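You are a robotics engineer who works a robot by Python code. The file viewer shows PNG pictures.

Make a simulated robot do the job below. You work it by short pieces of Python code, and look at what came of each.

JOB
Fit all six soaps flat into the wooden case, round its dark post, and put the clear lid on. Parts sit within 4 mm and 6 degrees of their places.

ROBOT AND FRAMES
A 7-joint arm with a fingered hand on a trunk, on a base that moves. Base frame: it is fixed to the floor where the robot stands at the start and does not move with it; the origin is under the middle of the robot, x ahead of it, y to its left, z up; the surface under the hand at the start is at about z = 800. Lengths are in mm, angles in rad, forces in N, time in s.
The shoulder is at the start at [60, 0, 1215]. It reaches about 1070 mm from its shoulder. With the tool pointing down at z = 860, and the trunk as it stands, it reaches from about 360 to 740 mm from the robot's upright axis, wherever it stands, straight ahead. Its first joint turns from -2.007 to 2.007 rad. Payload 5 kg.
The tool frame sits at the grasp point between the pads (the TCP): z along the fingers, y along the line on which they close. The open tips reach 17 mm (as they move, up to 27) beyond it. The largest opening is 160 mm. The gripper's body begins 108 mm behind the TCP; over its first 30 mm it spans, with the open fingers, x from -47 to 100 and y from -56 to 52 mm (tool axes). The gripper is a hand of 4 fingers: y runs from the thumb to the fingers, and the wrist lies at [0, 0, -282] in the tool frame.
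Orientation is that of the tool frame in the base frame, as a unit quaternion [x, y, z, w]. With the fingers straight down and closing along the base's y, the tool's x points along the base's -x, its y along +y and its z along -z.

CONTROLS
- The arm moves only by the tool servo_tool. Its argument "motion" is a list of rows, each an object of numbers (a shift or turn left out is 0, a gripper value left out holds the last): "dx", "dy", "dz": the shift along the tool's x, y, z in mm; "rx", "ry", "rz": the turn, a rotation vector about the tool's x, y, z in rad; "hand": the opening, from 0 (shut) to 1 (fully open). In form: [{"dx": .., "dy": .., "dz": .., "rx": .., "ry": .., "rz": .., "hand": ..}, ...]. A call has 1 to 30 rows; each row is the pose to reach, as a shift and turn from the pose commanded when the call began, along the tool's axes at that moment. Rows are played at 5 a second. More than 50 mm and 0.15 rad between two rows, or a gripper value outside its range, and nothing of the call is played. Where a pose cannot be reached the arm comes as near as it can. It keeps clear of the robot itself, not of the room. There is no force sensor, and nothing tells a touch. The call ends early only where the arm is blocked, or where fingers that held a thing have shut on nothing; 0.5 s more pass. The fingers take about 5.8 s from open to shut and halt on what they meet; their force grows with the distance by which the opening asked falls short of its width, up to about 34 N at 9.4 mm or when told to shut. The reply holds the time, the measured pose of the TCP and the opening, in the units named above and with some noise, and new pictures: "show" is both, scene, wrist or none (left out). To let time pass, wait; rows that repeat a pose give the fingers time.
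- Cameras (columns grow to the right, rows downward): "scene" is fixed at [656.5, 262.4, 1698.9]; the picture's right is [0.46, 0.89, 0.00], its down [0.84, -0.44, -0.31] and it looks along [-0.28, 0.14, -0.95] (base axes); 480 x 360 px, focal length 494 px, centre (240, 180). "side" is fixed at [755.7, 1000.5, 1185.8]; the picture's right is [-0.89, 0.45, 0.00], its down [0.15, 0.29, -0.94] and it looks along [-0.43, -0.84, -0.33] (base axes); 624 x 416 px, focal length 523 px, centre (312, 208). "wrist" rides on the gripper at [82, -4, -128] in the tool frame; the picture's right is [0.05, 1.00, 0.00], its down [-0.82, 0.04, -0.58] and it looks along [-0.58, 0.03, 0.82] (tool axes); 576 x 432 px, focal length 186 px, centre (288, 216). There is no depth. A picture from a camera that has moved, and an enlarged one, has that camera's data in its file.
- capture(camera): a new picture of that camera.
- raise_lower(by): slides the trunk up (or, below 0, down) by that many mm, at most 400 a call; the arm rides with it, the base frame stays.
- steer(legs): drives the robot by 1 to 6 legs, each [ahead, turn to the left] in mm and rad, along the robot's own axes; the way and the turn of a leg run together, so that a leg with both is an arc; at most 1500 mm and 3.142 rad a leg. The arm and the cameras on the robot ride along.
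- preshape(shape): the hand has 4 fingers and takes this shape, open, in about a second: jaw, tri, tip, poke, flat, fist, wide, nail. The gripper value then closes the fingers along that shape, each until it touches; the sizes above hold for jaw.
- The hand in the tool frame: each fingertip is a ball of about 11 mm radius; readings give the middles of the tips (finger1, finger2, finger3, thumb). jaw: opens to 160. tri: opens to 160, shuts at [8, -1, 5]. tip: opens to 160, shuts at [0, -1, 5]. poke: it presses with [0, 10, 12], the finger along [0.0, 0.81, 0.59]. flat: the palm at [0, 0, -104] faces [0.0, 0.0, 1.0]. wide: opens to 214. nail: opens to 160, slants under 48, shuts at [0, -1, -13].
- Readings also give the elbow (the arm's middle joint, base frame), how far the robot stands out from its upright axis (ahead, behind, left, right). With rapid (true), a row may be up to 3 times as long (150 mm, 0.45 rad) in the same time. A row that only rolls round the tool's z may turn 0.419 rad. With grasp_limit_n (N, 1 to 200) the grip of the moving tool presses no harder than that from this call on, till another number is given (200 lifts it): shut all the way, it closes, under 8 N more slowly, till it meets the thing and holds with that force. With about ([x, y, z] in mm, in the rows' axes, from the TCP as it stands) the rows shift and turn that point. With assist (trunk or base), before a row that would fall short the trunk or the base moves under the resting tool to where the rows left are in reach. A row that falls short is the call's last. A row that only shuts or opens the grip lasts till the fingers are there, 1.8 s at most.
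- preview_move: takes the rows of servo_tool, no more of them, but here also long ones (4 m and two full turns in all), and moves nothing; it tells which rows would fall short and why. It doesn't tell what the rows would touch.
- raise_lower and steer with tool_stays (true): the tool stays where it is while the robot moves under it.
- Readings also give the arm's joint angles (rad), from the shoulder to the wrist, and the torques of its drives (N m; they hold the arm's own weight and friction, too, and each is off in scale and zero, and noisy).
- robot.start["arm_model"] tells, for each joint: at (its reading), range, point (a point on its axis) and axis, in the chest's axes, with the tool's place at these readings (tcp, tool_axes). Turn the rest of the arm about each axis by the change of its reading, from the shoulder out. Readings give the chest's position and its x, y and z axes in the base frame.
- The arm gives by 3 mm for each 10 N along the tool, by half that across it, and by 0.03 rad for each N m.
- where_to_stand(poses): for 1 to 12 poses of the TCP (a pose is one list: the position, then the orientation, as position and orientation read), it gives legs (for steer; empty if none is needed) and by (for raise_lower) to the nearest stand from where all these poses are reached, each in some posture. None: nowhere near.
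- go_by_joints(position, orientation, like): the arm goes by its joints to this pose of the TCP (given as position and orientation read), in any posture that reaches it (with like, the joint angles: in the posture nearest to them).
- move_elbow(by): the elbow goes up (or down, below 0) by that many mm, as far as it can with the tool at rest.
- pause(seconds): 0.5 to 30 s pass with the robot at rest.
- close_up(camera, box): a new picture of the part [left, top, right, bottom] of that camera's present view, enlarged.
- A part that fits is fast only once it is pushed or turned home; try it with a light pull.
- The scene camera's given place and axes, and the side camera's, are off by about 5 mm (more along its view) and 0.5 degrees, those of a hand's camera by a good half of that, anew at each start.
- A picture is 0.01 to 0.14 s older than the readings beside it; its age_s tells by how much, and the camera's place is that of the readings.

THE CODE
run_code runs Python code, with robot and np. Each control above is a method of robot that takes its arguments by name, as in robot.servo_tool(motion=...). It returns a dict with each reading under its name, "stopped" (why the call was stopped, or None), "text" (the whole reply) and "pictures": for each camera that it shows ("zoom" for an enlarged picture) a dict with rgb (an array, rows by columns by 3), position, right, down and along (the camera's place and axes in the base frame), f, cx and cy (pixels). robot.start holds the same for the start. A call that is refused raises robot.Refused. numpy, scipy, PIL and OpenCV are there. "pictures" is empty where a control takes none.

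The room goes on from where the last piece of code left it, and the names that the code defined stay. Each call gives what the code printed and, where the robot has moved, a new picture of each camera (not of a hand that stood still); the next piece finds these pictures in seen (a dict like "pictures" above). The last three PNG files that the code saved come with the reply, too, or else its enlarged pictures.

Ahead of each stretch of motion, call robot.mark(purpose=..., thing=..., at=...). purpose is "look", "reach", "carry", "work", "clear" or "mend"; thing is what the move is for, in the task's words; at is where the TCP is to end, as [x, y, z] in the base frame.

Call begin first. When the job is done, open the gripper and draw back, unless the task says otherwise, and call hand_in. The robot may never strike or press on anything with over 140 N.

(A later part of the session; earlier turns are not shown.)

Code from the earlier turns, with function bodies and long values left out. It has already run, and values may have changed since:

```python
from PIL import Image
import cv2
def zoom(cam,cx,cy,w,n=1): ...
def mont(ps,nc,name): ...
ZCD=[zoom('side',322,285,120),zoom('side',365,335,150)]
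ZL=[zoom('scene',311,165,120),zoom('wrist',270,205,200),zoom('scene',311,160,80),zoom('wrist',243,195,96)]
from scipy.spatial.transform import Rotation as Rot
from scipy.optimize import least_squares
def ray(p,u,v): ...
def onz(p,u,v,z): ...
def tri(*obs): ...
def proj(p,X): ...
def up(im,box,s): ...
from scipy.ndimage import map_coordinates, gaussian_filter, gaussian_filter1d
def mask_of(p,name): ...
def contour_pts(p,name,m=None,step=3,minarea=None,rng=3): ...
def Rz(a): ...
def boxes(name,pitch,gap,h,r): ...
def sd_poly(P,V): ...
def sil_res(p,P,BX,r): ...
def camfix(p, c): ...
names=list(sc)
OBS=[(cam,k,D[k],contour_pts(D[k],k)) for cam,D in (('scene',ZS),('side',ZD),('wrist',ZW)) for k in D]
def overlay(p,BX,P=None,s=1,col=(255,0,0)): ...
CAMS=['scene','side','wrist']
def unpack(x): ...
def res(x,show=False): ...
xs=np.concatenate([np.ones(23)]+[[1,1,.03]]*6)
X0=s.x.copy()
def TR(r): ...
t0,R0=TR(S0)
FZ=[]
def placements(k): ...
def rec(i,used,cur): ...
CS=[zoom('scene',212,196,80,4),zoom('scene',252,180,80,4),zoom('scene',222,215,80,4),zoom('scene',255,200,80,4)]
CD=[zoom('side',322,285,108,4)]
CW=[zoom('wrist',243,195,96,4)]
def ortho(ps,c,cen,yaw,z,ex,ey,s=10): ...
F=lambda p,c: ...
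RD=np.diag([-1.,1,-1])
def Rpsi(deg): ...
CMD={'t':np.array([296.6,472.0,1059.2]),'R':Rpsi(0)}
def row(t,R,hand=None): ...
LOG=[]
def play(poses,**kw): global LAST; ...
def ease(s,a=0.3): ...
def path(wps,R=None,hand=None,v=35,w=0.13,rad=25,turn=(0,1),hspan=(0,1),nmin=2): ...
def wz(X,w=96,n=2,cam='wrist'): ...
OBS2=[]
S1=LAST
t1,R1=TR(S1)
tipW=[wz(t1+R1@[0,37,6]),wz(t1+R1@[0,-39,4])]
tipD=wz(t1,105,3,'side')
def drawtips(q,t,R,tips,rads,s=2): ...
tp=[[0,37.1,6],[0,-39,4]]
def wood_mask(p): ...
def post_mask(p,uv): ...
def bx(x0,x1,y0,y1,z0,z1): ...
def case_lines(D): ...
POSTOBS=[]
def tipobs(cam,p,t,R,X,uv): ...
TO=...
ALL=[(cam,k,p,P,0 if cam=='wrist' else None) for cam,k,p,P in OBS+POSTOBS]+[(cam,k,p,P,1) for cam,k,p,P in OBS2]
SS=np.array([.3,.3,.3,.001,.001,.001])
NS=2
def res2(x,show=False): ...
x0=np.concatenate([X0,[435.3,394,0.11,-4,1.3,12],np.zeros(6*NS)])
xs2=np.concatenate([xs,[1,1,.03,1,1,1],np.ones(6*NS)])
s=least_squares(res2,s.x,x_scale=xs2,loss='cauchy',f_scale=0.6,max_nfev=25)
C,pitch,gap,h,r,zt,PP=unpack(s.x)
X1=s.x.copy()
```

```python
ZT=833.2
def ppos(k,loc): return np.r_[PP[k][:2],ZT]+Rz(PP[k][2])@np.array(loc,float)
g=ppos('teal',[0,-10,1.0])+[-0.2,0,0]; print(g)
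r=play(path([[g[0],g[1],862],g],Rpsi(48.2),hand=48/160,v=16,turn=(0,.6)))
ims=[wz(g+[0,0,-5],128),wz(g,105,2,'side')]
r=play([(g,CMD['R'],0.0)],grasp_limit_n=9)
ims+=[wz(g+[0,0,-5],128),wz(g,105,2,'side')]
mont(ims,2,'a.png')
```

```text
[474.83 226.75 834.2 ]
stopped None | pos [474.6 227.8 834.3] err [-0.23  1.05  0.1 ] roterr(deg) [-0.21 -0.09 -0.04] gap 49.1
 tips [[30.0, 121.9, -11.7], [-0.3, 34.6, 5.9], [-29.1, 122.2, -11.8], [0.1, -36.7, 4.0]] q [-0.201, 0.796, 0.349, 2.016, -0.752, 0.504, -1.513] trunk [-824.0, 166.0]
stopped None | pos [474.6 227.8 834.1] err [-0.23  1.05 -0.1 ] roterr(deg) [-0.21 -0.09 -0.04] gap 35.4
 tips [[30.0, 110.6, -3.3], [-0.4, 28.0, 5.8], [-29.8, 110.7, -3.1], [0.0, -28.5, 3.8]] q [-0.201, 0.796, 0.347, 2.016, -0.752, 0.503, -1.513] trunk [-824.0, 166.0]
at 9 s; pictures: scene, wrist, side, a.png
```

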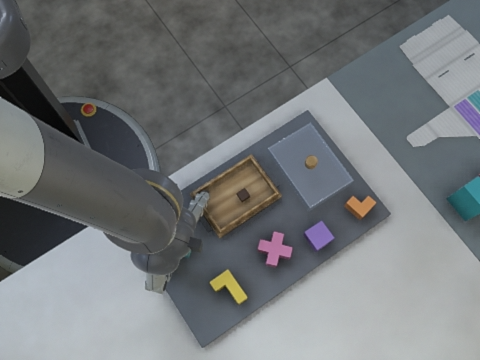

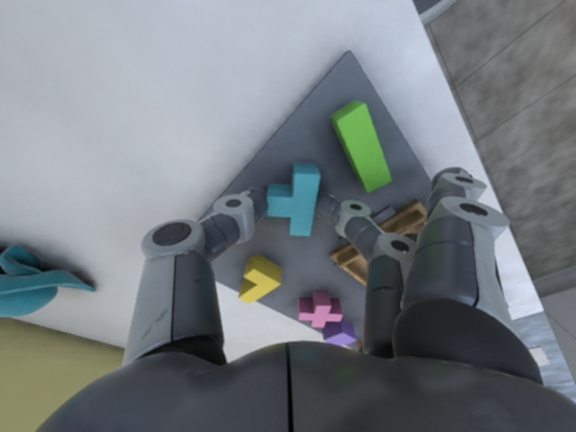

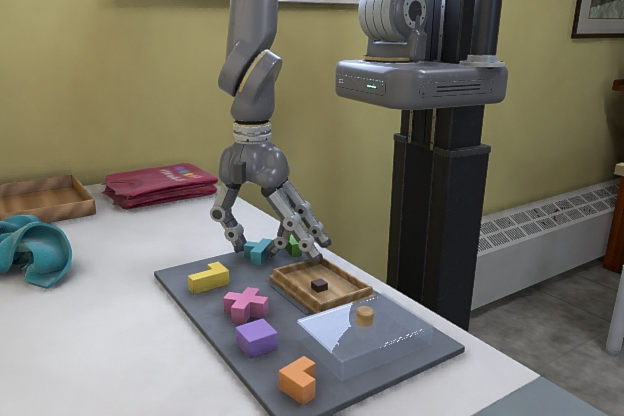

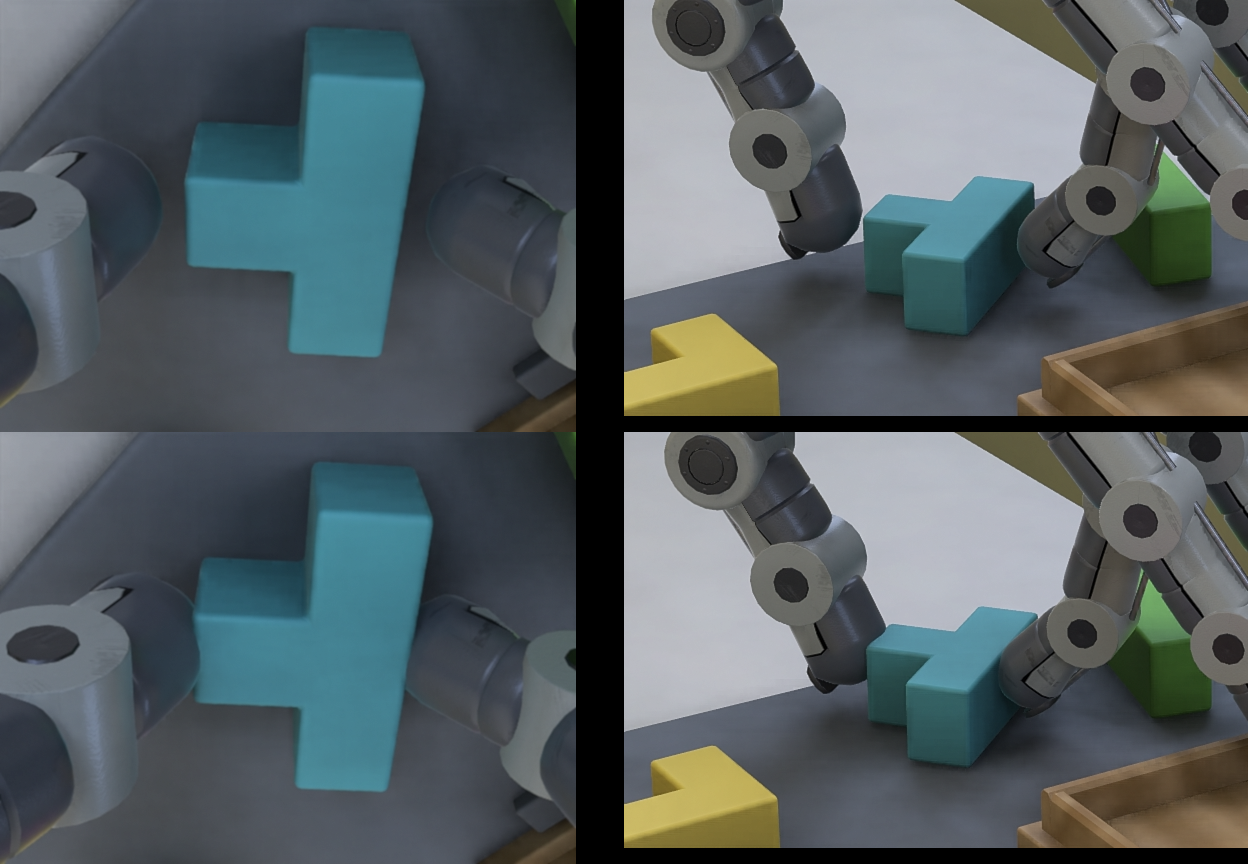

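```python
RR=1.4; GAP=0.9; HH=23.9
def track(q,A,B,rng=3,n=24):
    """edge points near the projected segment AB"""
    u=np.linspace(0,1,n)[:,None]; X=A*(1-u)+B*u; c=proj(q,X); t=c[-1]-c[0]; t/=np.linalg.norm(t); nn=np.array([t[1],-t[0]])
    H,W=q['rgb'].shape[:2]; ok=(c[:,0]>8)&(c[:,0]<W-8)&(c[:,1]>8)&(c[:,1]<H-8); c=c[ok]
    if len(c)==0: return np.zeros((0,2))
    ts=np.arange(-rng-2,rng+2.01,.25); im=q['rgb'].astype(float); prof=0
    for o in (-2,-1,0,1,2):
        P=c[:,None]+nn*ts[None,:,None]+o*t-0.5
        prof=prof+np.stack([map_coordinates(im[...,k],[P[...,1],P[...,0]],order=1,mode='nearest') for k in range(3)],-1)/5
    g=np.linalg.norm(gaussian_filter1d(prof,3,axis=1,order=1),axis=2); g[:,np.abs(ts)>rng]=0
    hsv=cv2.cvtColor(prof.astype(np.uint8),cv2.COLOR_RGB2HSV); wood=((hsv[...,0]>=8)&(hsv[...,0]<=23)&(hsv[...,1]>50)).mean(1)>0.3
    i=g.argmax(1); ok=(np.abs(ts[i])<rng-.2)&(g.max(1)>1.5)&wood
    return (c+nn*ts[i][:,None])[ok]
def line_res(q,A,B,P):
    a,b=proj(q,A),proj(q,B); t=(b-a)/np.linalg.norm(b-a); return (P-a)@np.array([t[1],-t[0]])
def case_obs(q,pose,D,rngmm=0.7):
    out=[]; R=Rz(pose[3])
    for i,(A,B,n) in enumerate(case_lines(D)):
        A=R@A+pose[:3];B=R@B+pose[:3]; v=q['position']-(A+B)/2; dist=np.linalg.norm(v); v=v/dist
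        if np.any(n) and (R@n)@v*D[5]+v[2]*D[4]<0.9: continue
        P=track(q,A,B,max(2,rngmm*q['f']/dist))
        if len(P)>2: out.append((i,P))
    return out
def case_res(q,obs,pose,D):
    Ls=case_lines(D); R=Rz(pose[3])
    return np.concatenate([np.zeros(0)]+[line_res(q,R@Ls[i][0]+pose[:3],R@Ls[i][1]+pose[:3],P) for i,P in obs])
CASE=np.array([428.8,379.1,817.3,np.radians(6.75)]); DIM=np.array([40.5,60.5,5,12,1.2,2.])
Q=[camfix(p,C['scene']) for p in CS]+[camfix(CD[0],C['side']),camfix(CW[0],C['wrist']+X1[47:53]*SS)]
for it in range(4):
    ob=[case_obs(q,CASE,DIM) for q in Q]
    f=lambda x:np.concatenate([case_res(q,o,x[:4],np.r_[x[4:7],12,x[7:9]]) for q,o in zip(Q,ob)])
    s=least_squares(f,np.r_[CASE,DIM[:3],DIM[4:]],x_scale=[1,1,1,.02,1,1,1,1,1],loss='cauchy',f_scale=.7)
    CASE=s.x[:4]; DIM=np.r_[s.x[4:7],12,s.x[7:9]]; print(CASE,np.degrees(CASE[3]),DIM,len(s.fun),np.median(np.abs(s.fun)))
WORLD={k:(np.r_[PP[k][:2],ZT],Rz(PP[k][2])) for k in names}
def BXof(k,pose,r=RR): return [b@pose[1].T+pose[0] for b in boxes(k,20,GAP,12.1 if k=='post' else HH,r)]
def fit_piece(k,qs,pose,Ps=None,flat=False):
    Ps=[contour_pts(q,k,minarea=300) for q in qs] if Ps is None else Ps
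    mk=lambda x:(pose[0]+x[:3],Rot.from_rotvec(x[3:]).as_matrix()@pose[1])
    f=lambda x:np.concatenate([sil_res(q,P,BXof(k,mk(x)),RR) for q,P in zip(qs,Ps) if len(P)])
    x=np.zeros(6)
    for fs in (6,2,.7): s=least_squares(f,x,x_scale=[1,1,1,.03,.03,.03],loss='cauchy',f_scale=fs,diff_step=None); x=s.x
    print(' fit',k,'n',[len(P) for P in Ps],'med',np.round(np.median(np.abs(s.fun)),2),'inl',np.round(np.mean(np.abs(s.fun)<1),2))
    return mk(x),Ps
def show_pose(pose):
    e=Rot.from_matrix(pose[1]).as_euler('zyx',degrees=True); return f'{pose[0]} yaw {e[0]:.2f} tilt x {e[2]:.2f} y {e[1]:.2f}'
for a,b in (ims[:2],ims[2:]):
    qs=[camfix(a,C['wrist']),camfix(b,C['side'])]
    for sub in (qs[:1],qs):
        pose,Ps=fit_piece('teal',sub,WORLD['teal']); print(show_pose(pose))
HELD=pose
```

```text
[428.73 379.08 817.28   0.12] 6.707452072462483 [40.5  60.58  5.15 12.    1.22  1.53] 1125 0.126615344773523
[428.73 379.08 817.29   0.12] 6.7086992069010245 [40.49 60.57  5.18 12.    1.23  1.51] 1103 0.09775759352486744
[428.74 379.08 817.29   0.12] 6.710410815622717 [40.5  60.58  5.16 12.    1.22  1.52] 1131 0.16067358080222233
[428.73 379.08 817.29   0.12] 6.708283991196005 [40.49 60.58  5.17 12.    1.23  1.52] 1116 0.14624631372354474
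 fit teal n [340] med 0.31 inl 0.87
[466.89 234.47 833.62] yaw 47.71 tilt x -0.43 y -0.28
 fit teal n [340, 180] med 0.51 inl 0.66
[466.86 234.46 833.45] yaw 47.58 tilt x -0.18 y -0.76
 fit teal n [343] med 0.37 inl 0.78
[466.16 235.59 833.98] yaw 47.68 tilt x -1.04 y -0.63
 fit teal n [343, 180] med 0.51 inl 0.63
[466.11 235.52 833.95] yaw 47.57 tilt x -0.81 y -1.03
at 9 s; pictures: none, as the robot has not moved
```

```python
def cell(i,j,z=0): return CASE[:3]+Rz(CASE[3])@np.array([(i-1.5)*20,(j-2.5)*20,z])
def zoom_on(cam,full,X,n=2,margin=8):
    q=camfix(full,C[cam]); H,W=full['rgb'].shape[:2]
    if ((X-q['position'])@q['along']).min()<40: return None
    uv=proj(q,X); lo=np.maximum(uv.min(0),0); hi=np.minimum(uv.max(0),[W,H])
    if (hi-lo).min()<8: return None
    w=max(W/6+1,hi[0]-lo[0]+2*margin,(hi[1]-lo[1]+2*margin)*W/H); w=min(W,int(np.ceil(w/12)*12))
    return camfix(zoom(cam,*((lo+hi)/2),w,n),C[cam])
def movecam(q,t,x):
    R=Rot.from_rotvec(x[3:6]).as_matrix(); o=dict(q); o['position']=t+x[:3]+R@(q['position']-t)
    for a in ('right','down','along'): o[a]=R@q[a]
    return o
def near(q,k,pose,mm=3.5):
    if k=='post':
        uv=proj(q,pose[0]); m=post_mask(q,uv); P=contour_pts(q,k,m)
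    else: P=contour_pts(q,k,minarea=200)
    if len(P)==0: return P
    e=sil_res(q,P,BXof(k,pose),RR)*((pose[0]-q['position'])@q['along'])/q['f']
    return P[np.abs(e)<mm]
SURV=[]
def survey(held=None,inhand=None,free=(),use=None,pic='a.png',casefree=False):
    """held: name of the soap in the hand (inhand: its pose in the tool frame); free: resting soaps to refit in 6 dof"""
    global CASE
    t,R=TR(LAST); full={c:robot.capture(camera=c)['pictures'][c] for c in CAMS}
    W=dict(WORLD); W['post']=(cell(2,3,12.1),Rz(CASE[3])); mov=list(free)
    if held: W[held]=(t+R@inhand[0],R@inhand[1]); mov=[held]+mov
    ob=[]
    for k in W:
        for cam in CAMS:
            if cam!='wrist' and k not in mov: continue
            if cam=='wrist' and (np.linalg.norm(W[k][0][:2]-t[:2])>260): continue
            if use is not None and k not in use and k not in mov: continue
            q=zoom_on(cam,full[cam],np.concatenate(BXof(k,W[k],0)),margin=8 if cam=='wrist' else 4)
            if q is None: continue
            P=near(q,k,W[k],6 if k in mov else 3)
            if len(P)>25: ob.append([cam,k,q,P if k in mov else P[::2]])
    cq=[]
    for cam in CAMS:
        if cam!='wrist' and not casefree: continue
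        for a in ((-1,1) if cam=='wrist' else (0,)):
            for b in ((-1,1) if cam!='side' else (0,)):
                X=bx(-47 if a<=0 else 0,47 if a>=0 else 0,-67 if b<=0 else 0,67 if b>=0 else 0,10,12)@Rz(CASE[3]).T+CASE[:3]
                q=zoom_on(cam,full[cam],X,margin=2)
                if q is not None: cq.append((cam,q))
    def poses(x):
        o=dict(W)
        for i,k in enumerate(mov): o[k]=(W[k][0]+x[9+6*i:12+6*i],Rot.from_rotvec(x[12+6*i:15+6*i]).as_matrix()@W[k][1])
        c=CASE+np.array([x[6],x[7],0,x[8]]); o['post']=(c[:3]+Rz(c[3])@[10,10,12.1],Rz(c[3]))
        return o,c
    cam_=lambda cam,q,x:movecam(q,t,x) if cam=='wrist' else q
    co=[[] for _ in cq]
    def parts(x):
        o,c=poses(x)
        return [sil_res(cam_(cam,q,x),P,BXof(k,o[k]),RR) for cam,k,q,P in ob]+[case_res(cam_(cam,q,x),oo,c,DIM) for (cam,q),oo in zip(cq,co)]
    def f(x): return np.concatenate(parts(x)+[x[:6]/[2,2,2,.01,.01,.01]*.3]+([x[6:9]*[.1,.1,5]] if casefree else []))
    x=np.zeros(9+6*len(mov)); act=np.ones(len(x),bool); act[6:9]=casefree
    sc_=np.array([1,1,1,.01,.01,.01,1,1,.02]+[1,1,1,.03,.03,.03]*len(mov))
    def g(y): z=x.copy(); z[act]=y; return f(z)
    for it,fs in enumerate((5,1.5,.8,.6)):
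        if it>=2: co=[case_obs(cam_(cam,q,x),poses(x)[1],DIM,.8 if it==2 else .5) for cam,q in cq]
        s=least_squares(g,x[act],x_scale=sc_[act],loss='cauchy',f_scale=fs,max_nfev=20); x[act]=s.x
    o,c=poses(x); pr=parts(x)
    print(' '.join(f"{a[0][:2]}-{a[1] if isinstance(a[1],str) else 'case'}:{int((np.abs(e)<1).sum())}/{len(e)}" for a,e in zip(ob+cq,pr)))
    th=t+x[:3]; Rh=Rot.from_rotvec(x[3:6]).as_matrix()@R
    print('hand-reading',x[:3],np.degrees(x[3:6]),' hand-cmd',th-CMD['t'],np.degrees(Rot.from_matrix(Rh@CMD['R'].T).as_rotvec()))
    if casefree: print('case moved',x[6:8],np.degrees(x[8]))
    for k in mov: print(k,show_pose(o[k]))
    out={'hand':(th,Rh),'poses':o,'case':c,'cmd':dict(CMD),'x':x,'read':(t,R),'ob':[(cam,k,cam_(cam,q,x),P) for cam,k,q,P in ob]}
    if held: out['inhand']=(Rh.T@(o[held][0]-th),Rh.T@o[held][1]); print('in hand',out['inhand'][0],np.degrees(Rot.from_matrix(RD@out['inhand'][1]).as_euler('zyx')))
    if pic:
        ims_=[overlay(cam_(cam,q,x),BXof(k,o[k],0)) for cam,k,q,P in ob if k in mov]
        if ims_: mont(ims_[:6],2 if len(ims_)<=4 else 3,pic)
    SURV.append({k:v for k,v in out.items() if k!='ob'}); return out
t,R=TR(LAST)
sv=survey('teal',(R.T@(HELD[0]-t),R.T@HELD[1]),casefree=True)
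```

```text
wr-green:101/131 sc-teal:21/33 si-teal:126/153 wr-teal:231/334 wr-yellow:104/116 wr-pink:118/130 sc-case:162/162 sc-case:190/190 si-case:244/246 wr-case:16/16 wr-case:0/0 wr-case:42/51 wr-case:28/35
hand-reading [ 0.71 -1.22 -0.32] [ 0.03 -0.01 -0.07]  hand-cmd [ 0.49 -0.17 -0.42] [-0.18 -0.1  -0.11]
case moved [ 0.02 -0.07] 0.024572026705170082
teal [466.71 234.33 833.71] yaw 47.98 tilt x -0.61 y -0.72
in hand [-0.02 11.58  0.04] [-0.11 -0.1  -0.75]
at 9 s; pictures: a.png
```

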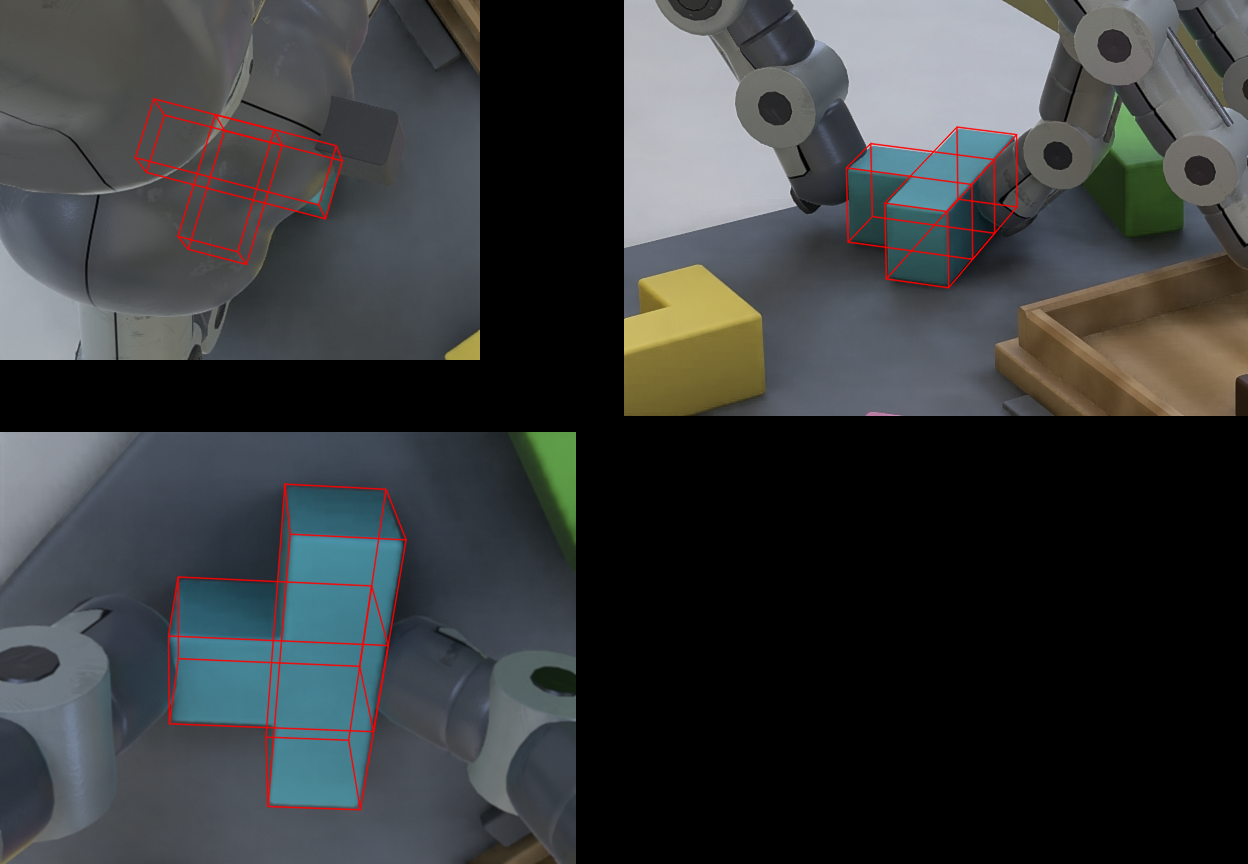

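```python
TGT={'teal':((0,4),90),'green':((2,5),0),'orange':((0,0),0),'purple':((2.5,.5),0),'pink':((1,2),0),'yellow':((3,3),-90)}
def target(k,du=0,dv=0,dz=0,dyaw=0):
    (i,j),a=TGT[k]; return cell(i+du/20,j+dv/20,HH+dz),Rz(CASE[3]+np.radians(a+dyaw))
def cmd_for(sv,k,pose):
    """commanded hand pose that brings the held thing to pose (hand-cmd offset as surveyed)"""
    th,Rh=sv['hand']; ti,Ri=sv['inhand']; Rn=pose[1]@Ri.T; tn=pose[0]-Rn@ti
    return tn-(th-sv['cmd']['t']),sv['cmd']['R']@Rh.T@Rn
def rel(k,pose,case=None):
    c=CASE if case is None else case; (i,j),a=TGT[k]
    d=Rz(c[3]).T@(pose[0]-c[:3])-[(i-1.5)*20,(j-2.5)*20,HH]
    e=np.degrees(Rot.from_matrix(Rz(c[3]).T@pose[1]@Rz(-np.radians(a))).as_rotvec())
    print(k,'off its place (u,v,z)',d,'turn (u,v,z) deg',e); return d,e
tH,RH=cmd_for(sv,'teal',target('teal',.3,-.3,17))
robot.mark(purpose='carry',thing='teal T-shaped soap',at=[float(v) for v in tH-[0,0,14]])
c=CMD['t']
r=play(path([[c[0],c[1],885],[tH[0],tH[1],885],tH],RH,v=25,turn=(.2,.9)))
sv=survey('teal',sv['inhand'],casefree=True); rel('teal',sv['poses']['teal'],sv['case'])
```

```text
stopped stopped in row 10: the held thing left the tool; the commanded pose is now the measured one | pos [425.4 355.2 885.2] err [ 18.62 -51.43  26.71] roterr(deg) [ -0.23  -0.26 -16.1 ] gap 16.5
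 tips [[30.6, 121.6, -10.8], [-0.1, 17.8, 6.2], [-30.1, 121.3, -12.0], [0.2, -20.7, 4.6]] q [-0.321, 0.785, 0.552, 1.913, -0.853, 0.745, -1.881] trunk [-825.0, 165.0]
clock: 11.7
position: [425.4, 355.2, 885.2]
orientation: [-0.648, 0.761, 0.003, -0.004]
finger_gap: 16.5
shape: tip
fingertips: [[30.6, 121.6, -10.8], [-0.1, 17.8, 6.2], [-30.1, 121.3, -12.0], [0.2, -20.7, 4.6]]
joint angles: [-0.321, 0.785, 0.552, 1.913, -0.853, 0.745, -1.881]
joint torques: [0.24, -23.39, 5.76, -6.57, 0.05, -0.18, -0.02]
elbow: [335.0, 113.4, 1463.4]
joints allow a turn about the tool's z of: [6.283, -1.222]
trunk travel left (down, up): [-825.0, 165.0]
robot x, y, heading: [0.5, -1.8, 0.003]
stands out: [504.0, 302.0, 418.0, 345.0]
chest position: [-1.1, -0.2, 1215.4]
chest axes: [[1.0, 0.0, 0.0001], [0.0, 1.0, 0.0], [-0.0001, 0.0, 1.0]]
stopped in row 10: the held thing left the tool; the commanded pose is now the measured one
wr-green:87/111 sc-teal:5/30 si-teal:4/37 wr-teal:12/75 wr-yellow:78/185 wr-pink:60/85 wr-orange:23/44 wr-post:21/38 sc-case:110/110 sc-case:107/108 si-case:214/218 wr-case:49/52 wr-case:78/82 wr-case:39/44 wr-case:72/74
hand-reading [-0.58 -0.3  -0.52] [0.1  0.12 0.09]  hand-cmd [ 18.04 -51.72  26.19] [ -0.14  -0.13 -16.01]
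case moved [ 0.24 -0.85] 0.22732347089217378
teal [418.9  362.05 887.24] yaw 70.89 tilt x -15.01 y -13.85
in hand [-6.11  7.01 -2.48] [ -6.45  12.11 -17.1 ]
teal off its place (u,v,z) [ 18.04 -44.85  46.06] turn (u,v,z) deg [-13.49 -15.39 -23.96]
at 12 s; pictures: scene, wrist, side, a.png
```

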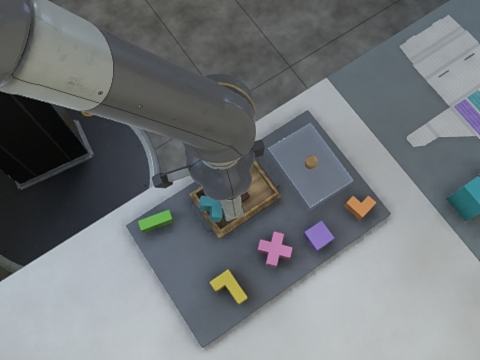

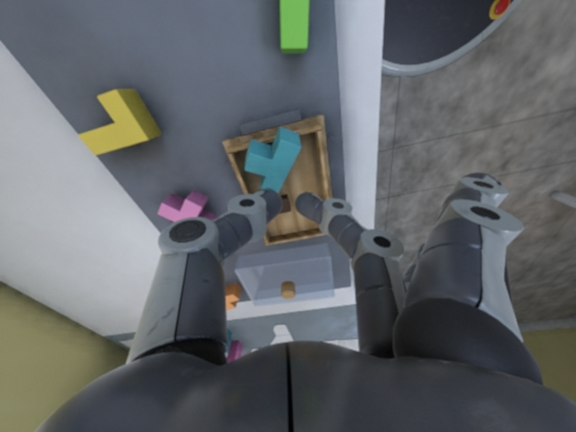

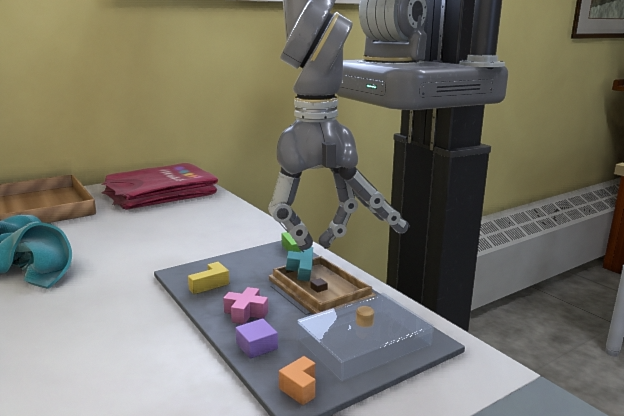

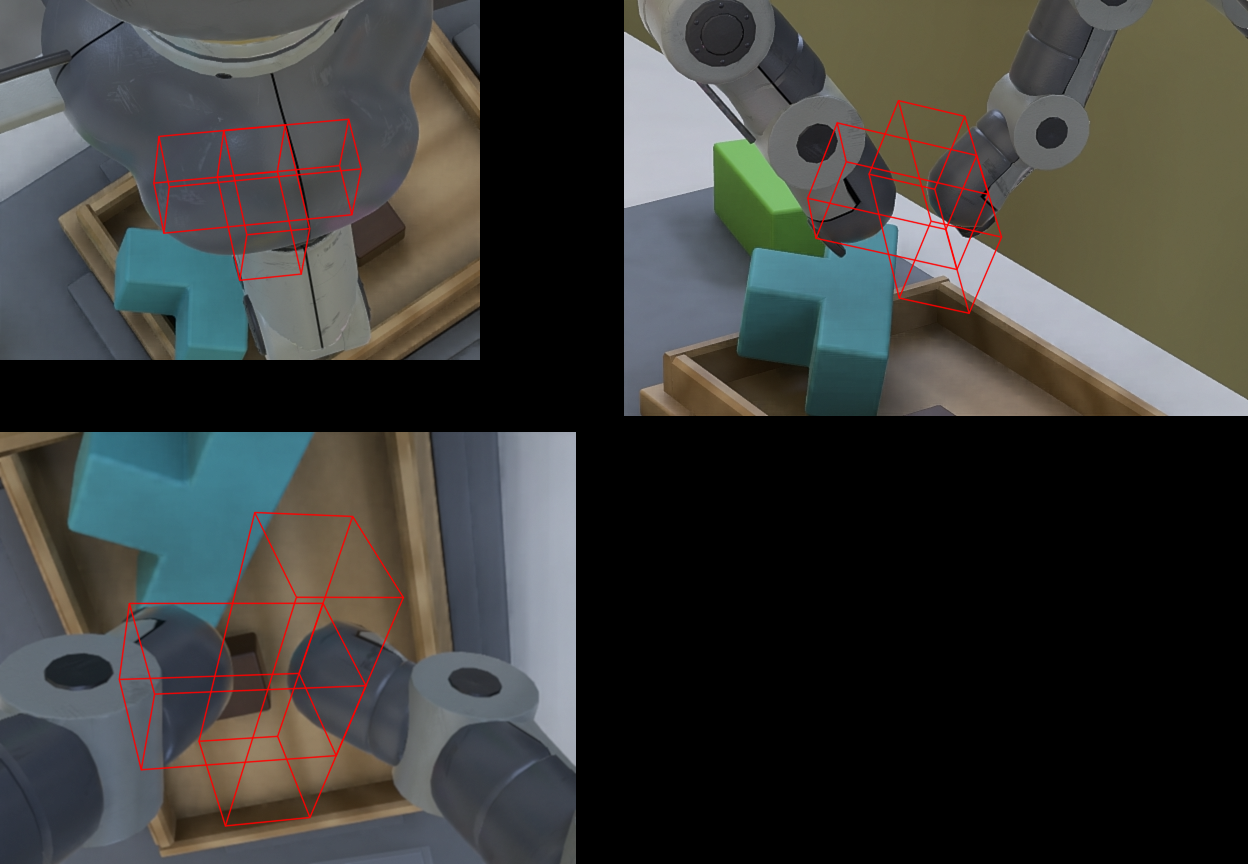

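```python
CMD['t'],CMD['R']=sv['hand']; CMD['hand']=16.5/160; CASE=sv['case'].copy()
X=np.array([430,335,838.])
qs=[camfix(wz(X,120),C['wrist']),camfix(wz(X,105,2,'side'),C['side']),camfix(wz(X,80,2,'scene'),C['scene'])]
qs[0]=movecam(qs[0],sv['read'][0],sv['x'])
pose,Ps=fit_piece('teal',qs,(np.array([425,338,848.]),Rot.from_rotvec([-.25,.1,0]).as_matrix()@Rz(np.radians(58))))
print(show_pose(pose)); WORLD['teal']=pose
sv=survey(free=['teal'],casefree=True)
WORLD['teal']=sv['poses']['teal']; CASE=sv['case'].copy(); CMD['t'],CMD['R']=sv['hand']
print(WORLD['teal'][1]); print(CASE,np.degrees(CASE[3]))
print((np.concatenate(BXof('teal',WORLD['teal'],0))-CASE[:3])@Rz(CASE[3]))
```

```text
fit teal n [314, 220, 166] med 0.39 inl 0.78
[433.41 339.29 847.83] yaw 61.16 tilt x -15.57 y -1.80
wr-green:88/111 sc-teal:110/143 si-teal:167/210 wr-teal:253/312 wr-yellow:84/185 wr-pink:60/83 wr-orange:36/44 wr-post:22/38 sc-case:113/114 sc-case:107/108 si-case:212/217 wr-case:53/55 wr-case:81/81 wr-case:46/50 wr-case:85/89
hand-reading [-0.53 -0.23 -0.68] [0.15 0.09 0.05]  hand-cmd [ 0.05  0.07 -0.16] [ 0.05 -0.03 -0.04]
case moved [-0.    0.02] -0.007179094844877633
teal [433.45 339.33 847.86] yaw 61.16 tilt x -15.56 y -1.76
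[[ 0.48 -0.88 -0.03]
 [ 0.85  0.46  0.27]
 [-0.22 -0.16  0.96]]
[428.97 378.25 817.29   0.12] 6.928428367243301
[[ -9.69 -74.13  15.56]
 [ -9.64 -67.68  38.58]
 [-25.23 -63.44  12.6 ]
 [-25.19 -56.99  35.61]
 [ 24.65 -27.83   2.51]
 [ 24.69 -21.38  25.53]
 [  9.1  -17.14  -0.45]
 [  9.15 -10.68  22.56]
 [ 18.21 -69.66  14.25]
 [ 18.26 -63.2   37.27]
 [-13.61 -47.77   8.18]
 [-13.57 -41.32  31.19]
 [ 29.31 -54.69  10.04]
 [ 29.35 -48.24  33.05]
 [ -2.52 -32.8    3.96]
 [ -2.47 -26.35  26.98]]
at 12 s; pictures: a.png
```

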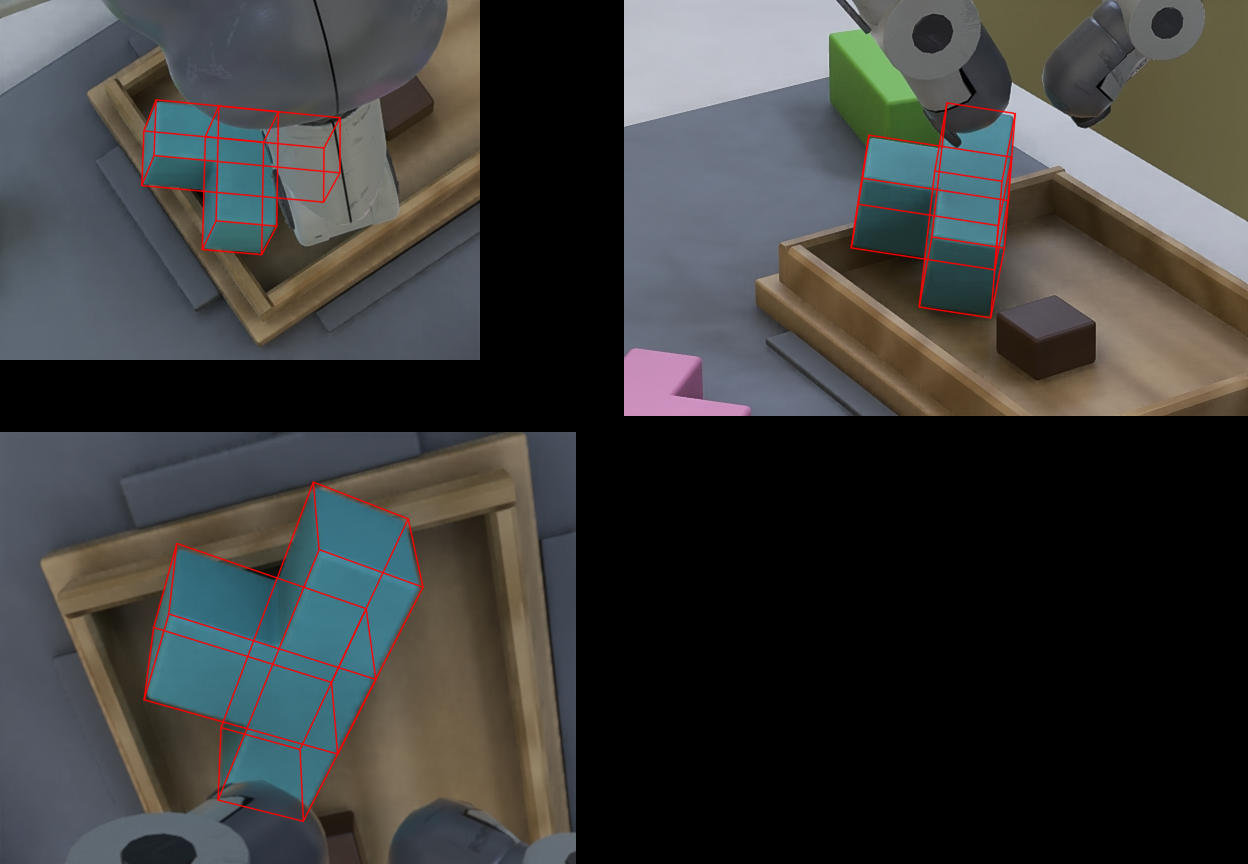

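```python
print('knob top',tri((F(ZL[2],'scene'),243,615-432),(F(ZCD[1],'side'),937-624,102)))
lc=np.array([tri((F(ZL[0],'scene'),*a),(F(ZCD[1],'side'),b[0]-624,b[1]))[0] for a,b in [((69,113),(1012,31)),((239,11),(1222,168)),((411,241),(840,316)),((238,350),(653,147))]]); print(lc,lc.mean(0))
d=lc[2]+lc[3]-lc[0]-lc[1]; LID=np.r_[lc.mean(0),np.arctan2(d[1],d[0])]; print(np.degrees(LID[3]))
def hand_spheres(g,sq=0.5):
    yf=g/2+10.5; yt=-g/2-12.5
    S={'finger':([0,yf,6],11),'thumb':([0,yt,4],13)}
    for s_ in (-1,1):
        S[f'fnail{s_}']=([4*s_,yf-1.5,17.7],1); S[f'fnailb{s_}']=([5*s_,yf+7,12],1.5); S[f'tnail{s_}']=([5*s_,yt-4,16.5],1); S[f'tnailb{s_}']=([6*s_,yt-10,9],1.5)
        S[f'fkn{s_}']=([7*s_,yf+19,-14],13); S[f'tkn{s_}']=([7*s_,yt-12,-20],14.5)
        S[f'spare{s_}']=([30*s_,122-11.5*sq,-11.5+8.5*sq],11)
    return S
def world_boxes(skip=()):
    B=[]
    for k,(t,R) in WORLD.items():
        if k in skip: continue
        for b in boxes(k,20,GAP,HH,0): B.append((k,t,R,b.min(0),b.max(0)))
    Rc=Rz(CASE[3]); tc=CASE[:3]
    for lo,hi in [((40.5,-65.6,0),(45.2,65.6,12)),((-45.2,-65.6,0),(-40.5,65.6,12)),((-45.6,60.5,0),(45.6,65.2,12)),((-45.6,-65.2,0),(45.6,-60.5,12))]: B.append(('wall',tc,Rc,np.array(lo),np.array(hi)))
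    B.append(('floor',tc,Rc,np.array([-50,-70,-8]),np.array([50,70,0]))); B.append(('stop',tc,Rc,np.array([-60,-80,-8]),np.array([60,80,-5])))
    B.append(('post',tc,Rc,np.array([.5,.5,0]),np.array([19.5,19.5,12]))); B.append(('mat',tc,Rc,np.array([-500,-500,-18]),np.array([500,500,-8])))
    if 'lid' not in skip:
        B.append(('lid',LID[:3],Rz(LID[3]),np.array([-70,-50,-30]),np.array([70,50,0]))); B.append(('knob',LID[:3],Rz(LID[3]),np.array([-11,-11,0]),np.array([11,11,20])))
    return B
def clear(t,R,g,sq=.5,skip=(),n=4,quiet=False):
    out=[]
    for nm,(c,rr) in hand_spheres(g,sq).items():
        X=t+R@np.array(c,float)
        for k,tb,Rb,lo,hi in world_boxes(skip):
            q=Rb.T@(X-tb); d=np.maximum(lo-q,q-hi); out.append((round(float(np.linalg.norm(np.maximum(d,0))+min(d.max(),0)-rr),1),nm,k))
    out.sort()
    if not quiet: print(out[:n])
    return out[0]
def grasp_pose(k,loc,ang,d,width):
    """pinch centre at loc (piece frame), hand turned by ang (deg) from the piece's y; both ball centres d under the top"""
    t,R=WORLD[k]; tilt=np.arctan2(2,width+22)
    Rh=R@Rpsi(ang)@Rot.from_rotvec([-tilt,0,0]).as_matrix()
    return t+R@np.array([loc[0],loc[1],-d])-Rh@np.array([0,0.3,5]),Rh
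g,Rg=grasp_pose('teal',(0,-10),0,10,39); print(g)
print([WORLD['teal'][1].T@(g+Rg@np.array(v)-WORLD['teal'][0]) for v in ([0,30,6],[0,-32,4])])
clear(g,Rg,48,0,n=8); clear(g,Rg,37,1,skip=['teal'],n=8)
```

```text
knob top (array([445.16, 526.41, 856.11]), [0.0, 0.0])
[[381.36 472.42 838.15]
 [372.83 570.02 837.85]
 [509.88 582.06 837.37]
 [518.35 484.72 837.93]] [445.61 527.3  837.83]
5.075907713902104
[442.77 333.19 844.65]
[array([ -0.  ,  19.72, -10.03]), array([ -0.  , -42.32, -10.06])]
[(3.3, 'thumb', 'wall'), (3.4, 'thumb', 'wall'), (3.7, 'finger', 'teal'), (3.7, 'finger', 'teal'), (4.2, 'tnail-1', 'wall'), (4.3, 'fnail-1', 'floor'), (4.3, 'thumb', 'teal'), (4.5, 'tnail-1', 'wall')]
[(1.9, 'tnail-1', 'wall'), (2.1, 'tnail-1', 'wall'), (2.3, 'thumb', 'wall'), (3.9, 'thumb', 'wall'), (4.5, 'spare-1', 'stop'), (5.0, 'fnail-1', 'floor'), (6.3, 'spare-1', 'floor'), (6.7, 'fnail1', 'floor')]
at 12 s; pictures: none, as the robot has not moved
```

```python
def check(ps,sq=0,skip=(),g=None):
    P=[(CMD['t'],CMD['R'],CMD['hand'])]+ps; o=[]
    for a,b in zip(P,P[1:]):
        for u in (.33,.66,1):
            R=Rot.from_rotvec(Rot.from_matrix(b[1]@a[1].T).as_rotvec()*u).as_matrix()@a[1]
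            gg=g if g is not None else 160*(a[2]*(1-u)+b[2]*u)
            o.append(clear(a[0]*(1-u)+b[0]*u,R,gg,sq,skip,quiet=True))
    print(len(ps),'rows; least room',min(o)); return min(o)[0]
def play_ok(ps,**kw):
    r=play(ps,**kw)
    assert not r['stopped'], r['stopped']
    return r
robot.mark(purpose='mend',thing='teal T-shaped soap',at=[float(v) for v in g])
ps=path([g-Rg[:,2]*40,g],Rg,hand=48/160,turn=(0,.55),hspan=(0,.5),nmin=12,rad=12)
assert check(ps)>2
r=play_ok(ps)
sv=survey(free=['teal'],pic='b.png')
th,Rh=sv['hand']; print([WORLD['teal'][1].T@(th+Rh@np.array(v)-WORLD['teal'][0]) for v in (r['fingertips'][1],r['fingertips'][3])])
```

```text
12 rows; least room (3.3, 'finger', 'teal')
stopped None | pos [442.9 333.2 845.3] err [0.13 0.01 0.65] roterr(deg) [-0.16 -0.11  0.02] gap 47.2
 tips [[29.1, 121.9, -12.7], [0.0, 35.1, 7.0], [-29.7, 124.9, -14.9], [0.4, -37.1, 3.6]] q [-0.538, 0.909, 0.358, 1.733, -0.904, 0.981, -1.599] trunk [-825.0, 165.0]
wr-green:102/127 sc-teal:75/96 si-teal:198/218 wr-teal:299/338 wr-yellow:76/112 wr-pink:100/139 wr-purple:97/104 wr-post:56/78 wr-case:40/40 wr-case:28/28 wr-case:28/39 wr-case:88/107
hand-reading [ 1.24 -1.56 -0.09] [ 0.13  0.1  -0.  ]  hand-cmd [ 1.37 -1.55  0.55] [-0.02 -0.01  0.02]
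teal [433.48 339.36 847.87] yaw 61.07 tilt x -15.52 y -1.83
[array([ -0.79,  22.85, -10.8 ]), array([ -1.17, -49.42,  -9.74])]
at 15 s; pictures: scene, wrist, side, b.png
```

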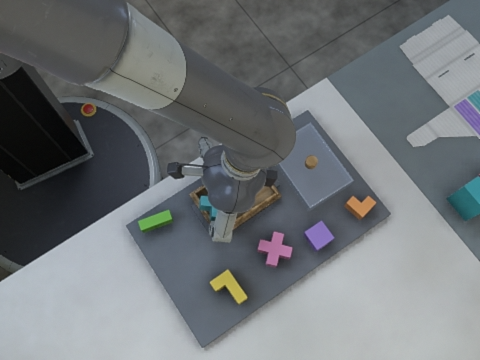

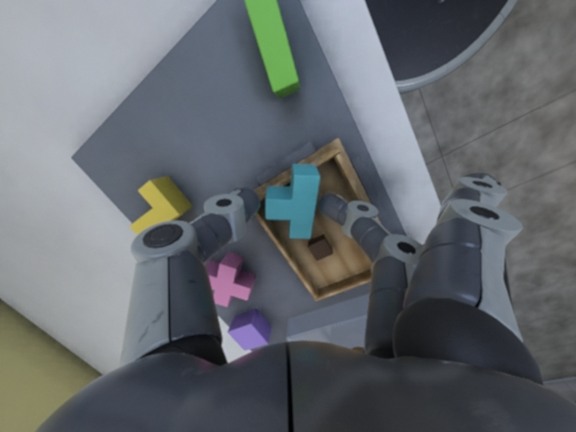

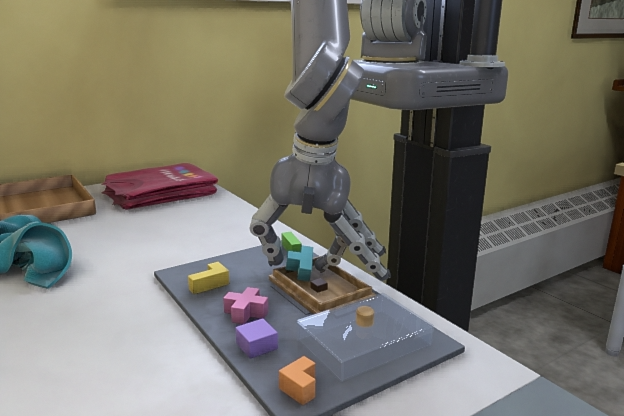

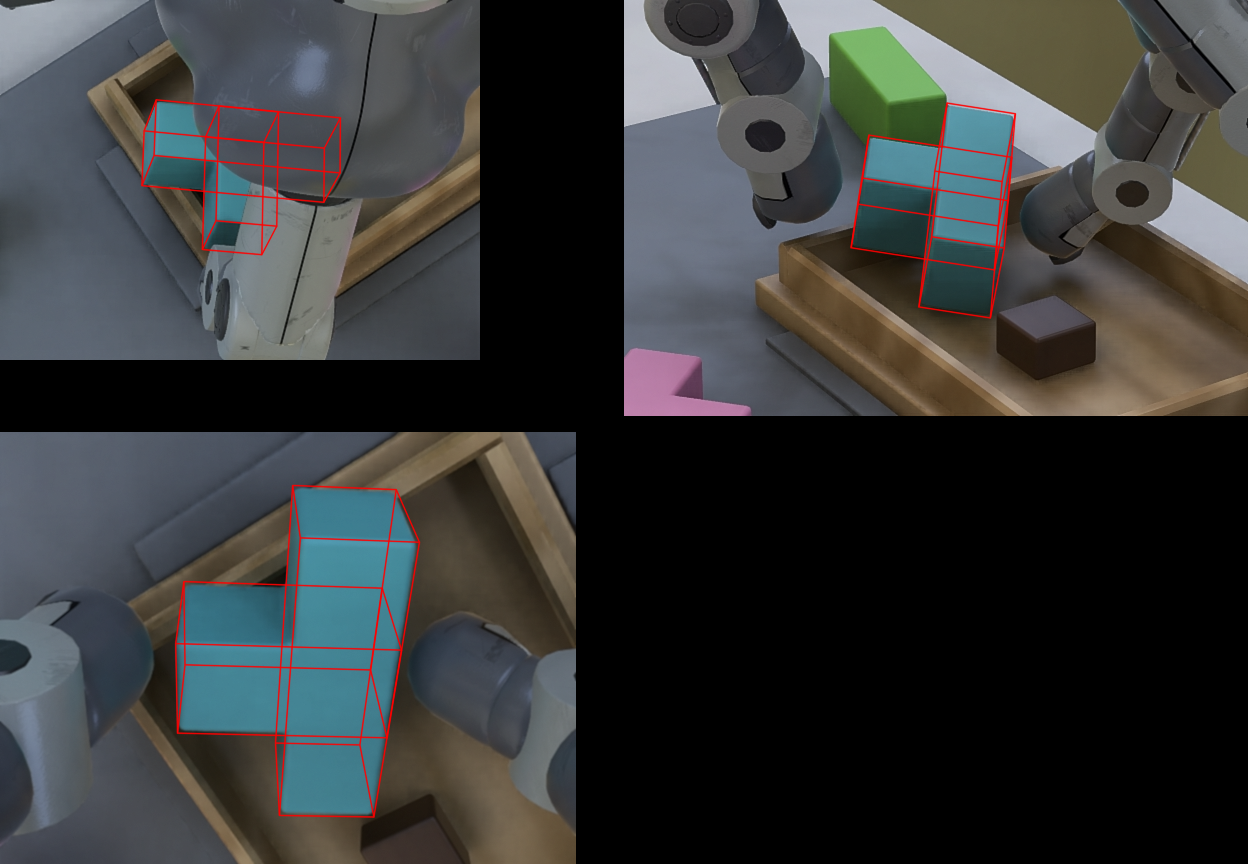

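```python
def inhand_of(sv,k): th,Rh=sv['hand']; t,R=sv['poses'][k]; return Rh.T@(t-th),Rh.T@R
ih=inhand_of(sv,'teal'); print(ih[0],np.degrees(Rot.from_matrix(RD@ih[1]).as_euler('zyx')),LAST['clock'])
r=play_ok([(CMD['t'],CMD['R'],0.0)],grasp_limit_n=4); print(r['clock'])
sv=survey('teal',ih)
```

```text
[-0.82 12.61 -4.55] [-0.11 -0.09 -1.9 ] 14.8
stopped None | pos [442.9 333.2 845.6] err [0.13 0.01 0.95] roterr(deg) [ 0.   -0.15  0.03] gap 34.9
 tips [[30.3, 115.5, -6.5], [-0.4, 28.0, 6.6], [-30.2, 116.0, -7.6], [-0.7, -30.5, 4.4]] q [-0.538, 0.908, 0.358, 1.733, -0.904, 0.979, -1.599] trunk [-825.0, 165.0]
16.1
wr-green:98/127 sc-teal:71/93 si-teal:203/226 wr-teal:312/343 wr-yellow:84/121 wr-pink:86/116 wr-purple:91/104 wr-post:49/79 wr-case:41/43 wr-case:23/23 wr-case:23/33 wr-case:84/103
hand-reading [ 1.21 -1.8  -0.78] [0.13 0.12 0.01]  hand-cmd [ 1.34 -1.79  0.17] [ 0.13 -0.03  0.04]
teal [433.97 339.28 848.51] yaw 61.10 tilt x -15.17 y -1.29
in hand [-1.   12.1  -5.57] [-0.1   0.02 -1.31]
at 16 s; pictures: scene, wrist, side, a.png
```

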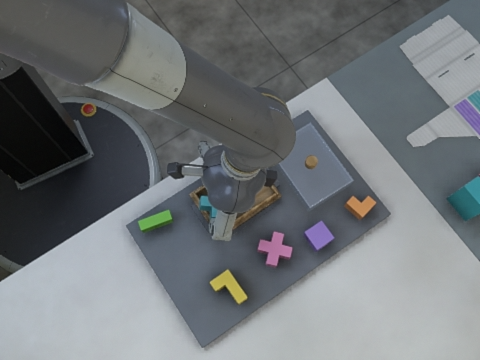

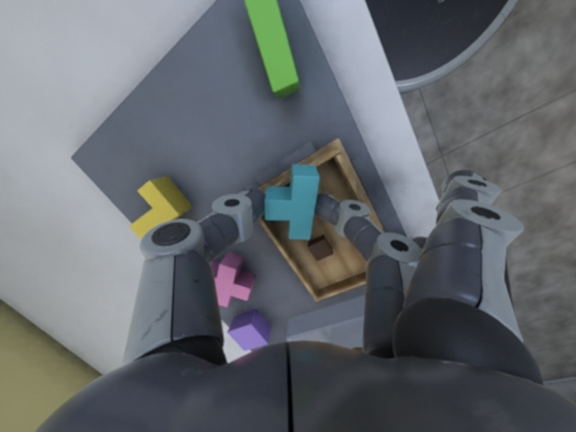

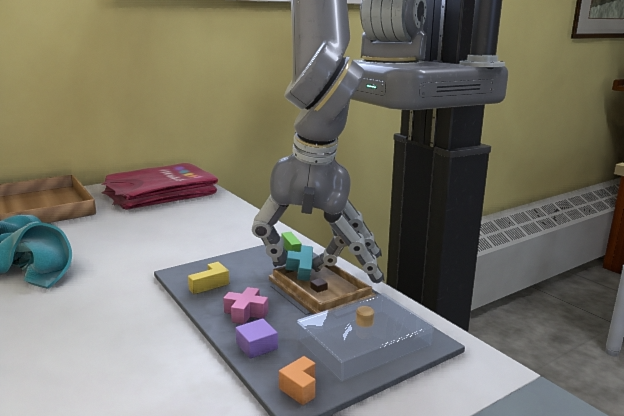

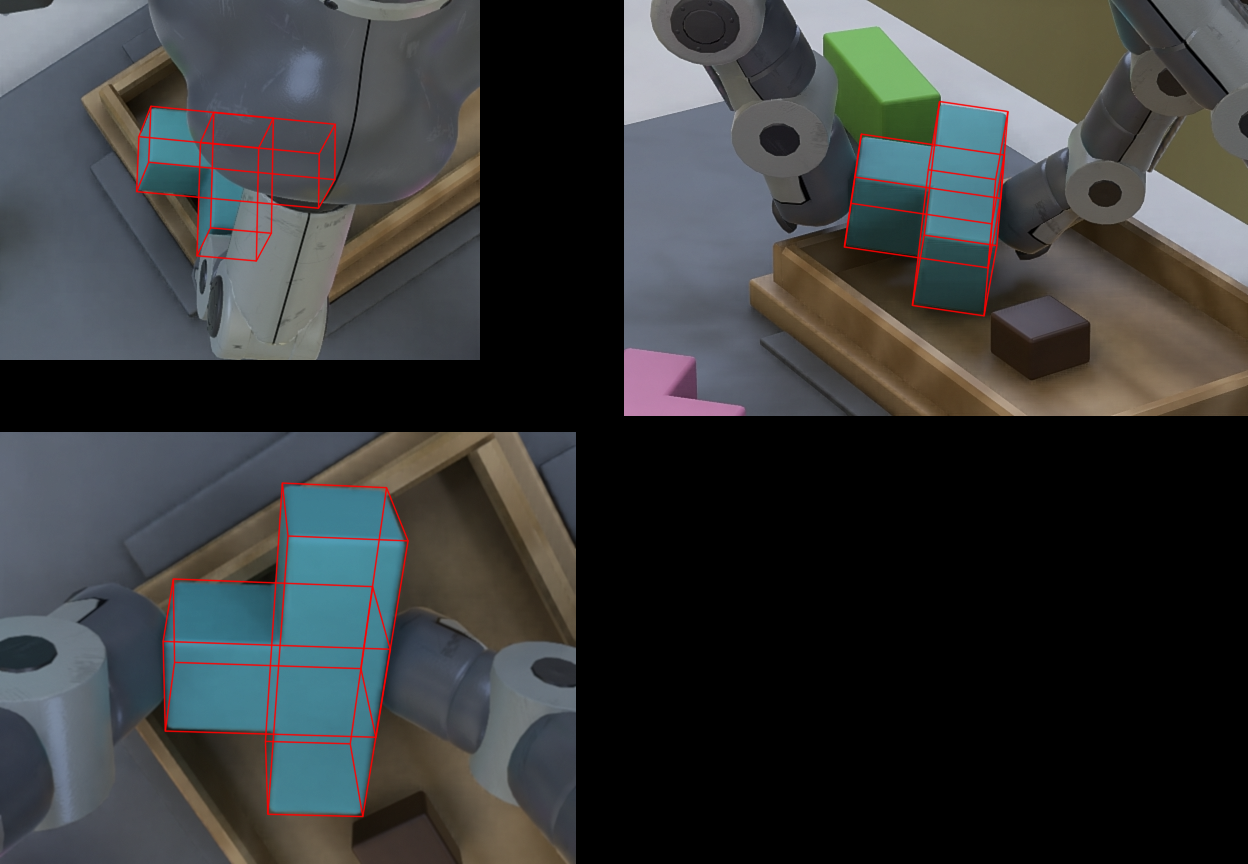

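```python
def lowest(ps,k,ih):
    print('lowest over rim',[round(float(np.concatenate(BXof(k,(t+R@ih[0],R@ih[1]),0))[:,2].min()-CASE[2]-12),1) for t,R,_ in ps])
tH,RH=cmd_for(sv,'teal',target('teal',.3,-.3,16))
robot.mark(purpose='carry',thing='teal T-shaped soap',at=[float(v) for v in tH-[0,0,9]])
c=CMD['t']
ps=path([[c[0],c[1],868],[tH[0],tH[1],866],tH],RH,v=18,turn=(.1,.8),rad=12)
lowest(ps,'teal',sv['inhand']); assert check(ps,.6,['teal'],37)>1
r=play_ok(ps); print(r['clock'])
sv=survey('teal',sv['inhand'],casefree=True); rel('teal',sv['poses']['teal'],sv['case'])
```

```text
lowest over rim [-9.3, -0.7, 12.0, 14.5, 15.8, 17.1, 18.3, 14.3, 6.4, 3.8]
10 rows; least room (2.7, 'tnail-1', 'wall')
stopped None | pos [406.9 406.5 852. ] err [0.32 0.08 0.83] roterr(deg) [-0.04 -0.14 -0.34] gap 33.5
 tips [[30.0, 107.3, -0.5], [0.5, 28.3, 7.2], [-30.0, 110.5, -3.1], [0.0, -30.2, 4.0]] q [-0.414, 0.913, 0.567, 1.799, -0.935, 0.782, -2.051] trunk [-825.0, 165.0]
18.6
sc-teal:43/89 si-teal:149/193 wr-teal:240/348 wr-pink:68/178 wr-purple:94/134 wr-post:60/77 sc-case:146/148 sc-case:67/73 si-case:164/166 wr-case:104/104 wr-case:22/22 wr-case:95/95 wr-case:34/35
hand-reading [ 1.73 -0.95 -0.38] [0.06 0.22 0.04]  hand-cmd [ 2.05 -0.87  0.45] [ 0.01  0.09 -0.3 ]
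case moved [ 0.   -0.02] 0.06063073066578159
teal [397.04 406.07 855.66] yaw 96.57 tilt x 0.03 y -0.74
in hand [-1.87 11.55 -3.75] [-0.12 -0.04 -2.18]
teal off its place (u,v,z) [ 1.69  1.52 14.47] turn (u,v,z) deg [-0.06 -0.74 -0.42]
at 19 s; pictures: scene, wrist, side, a.png
```

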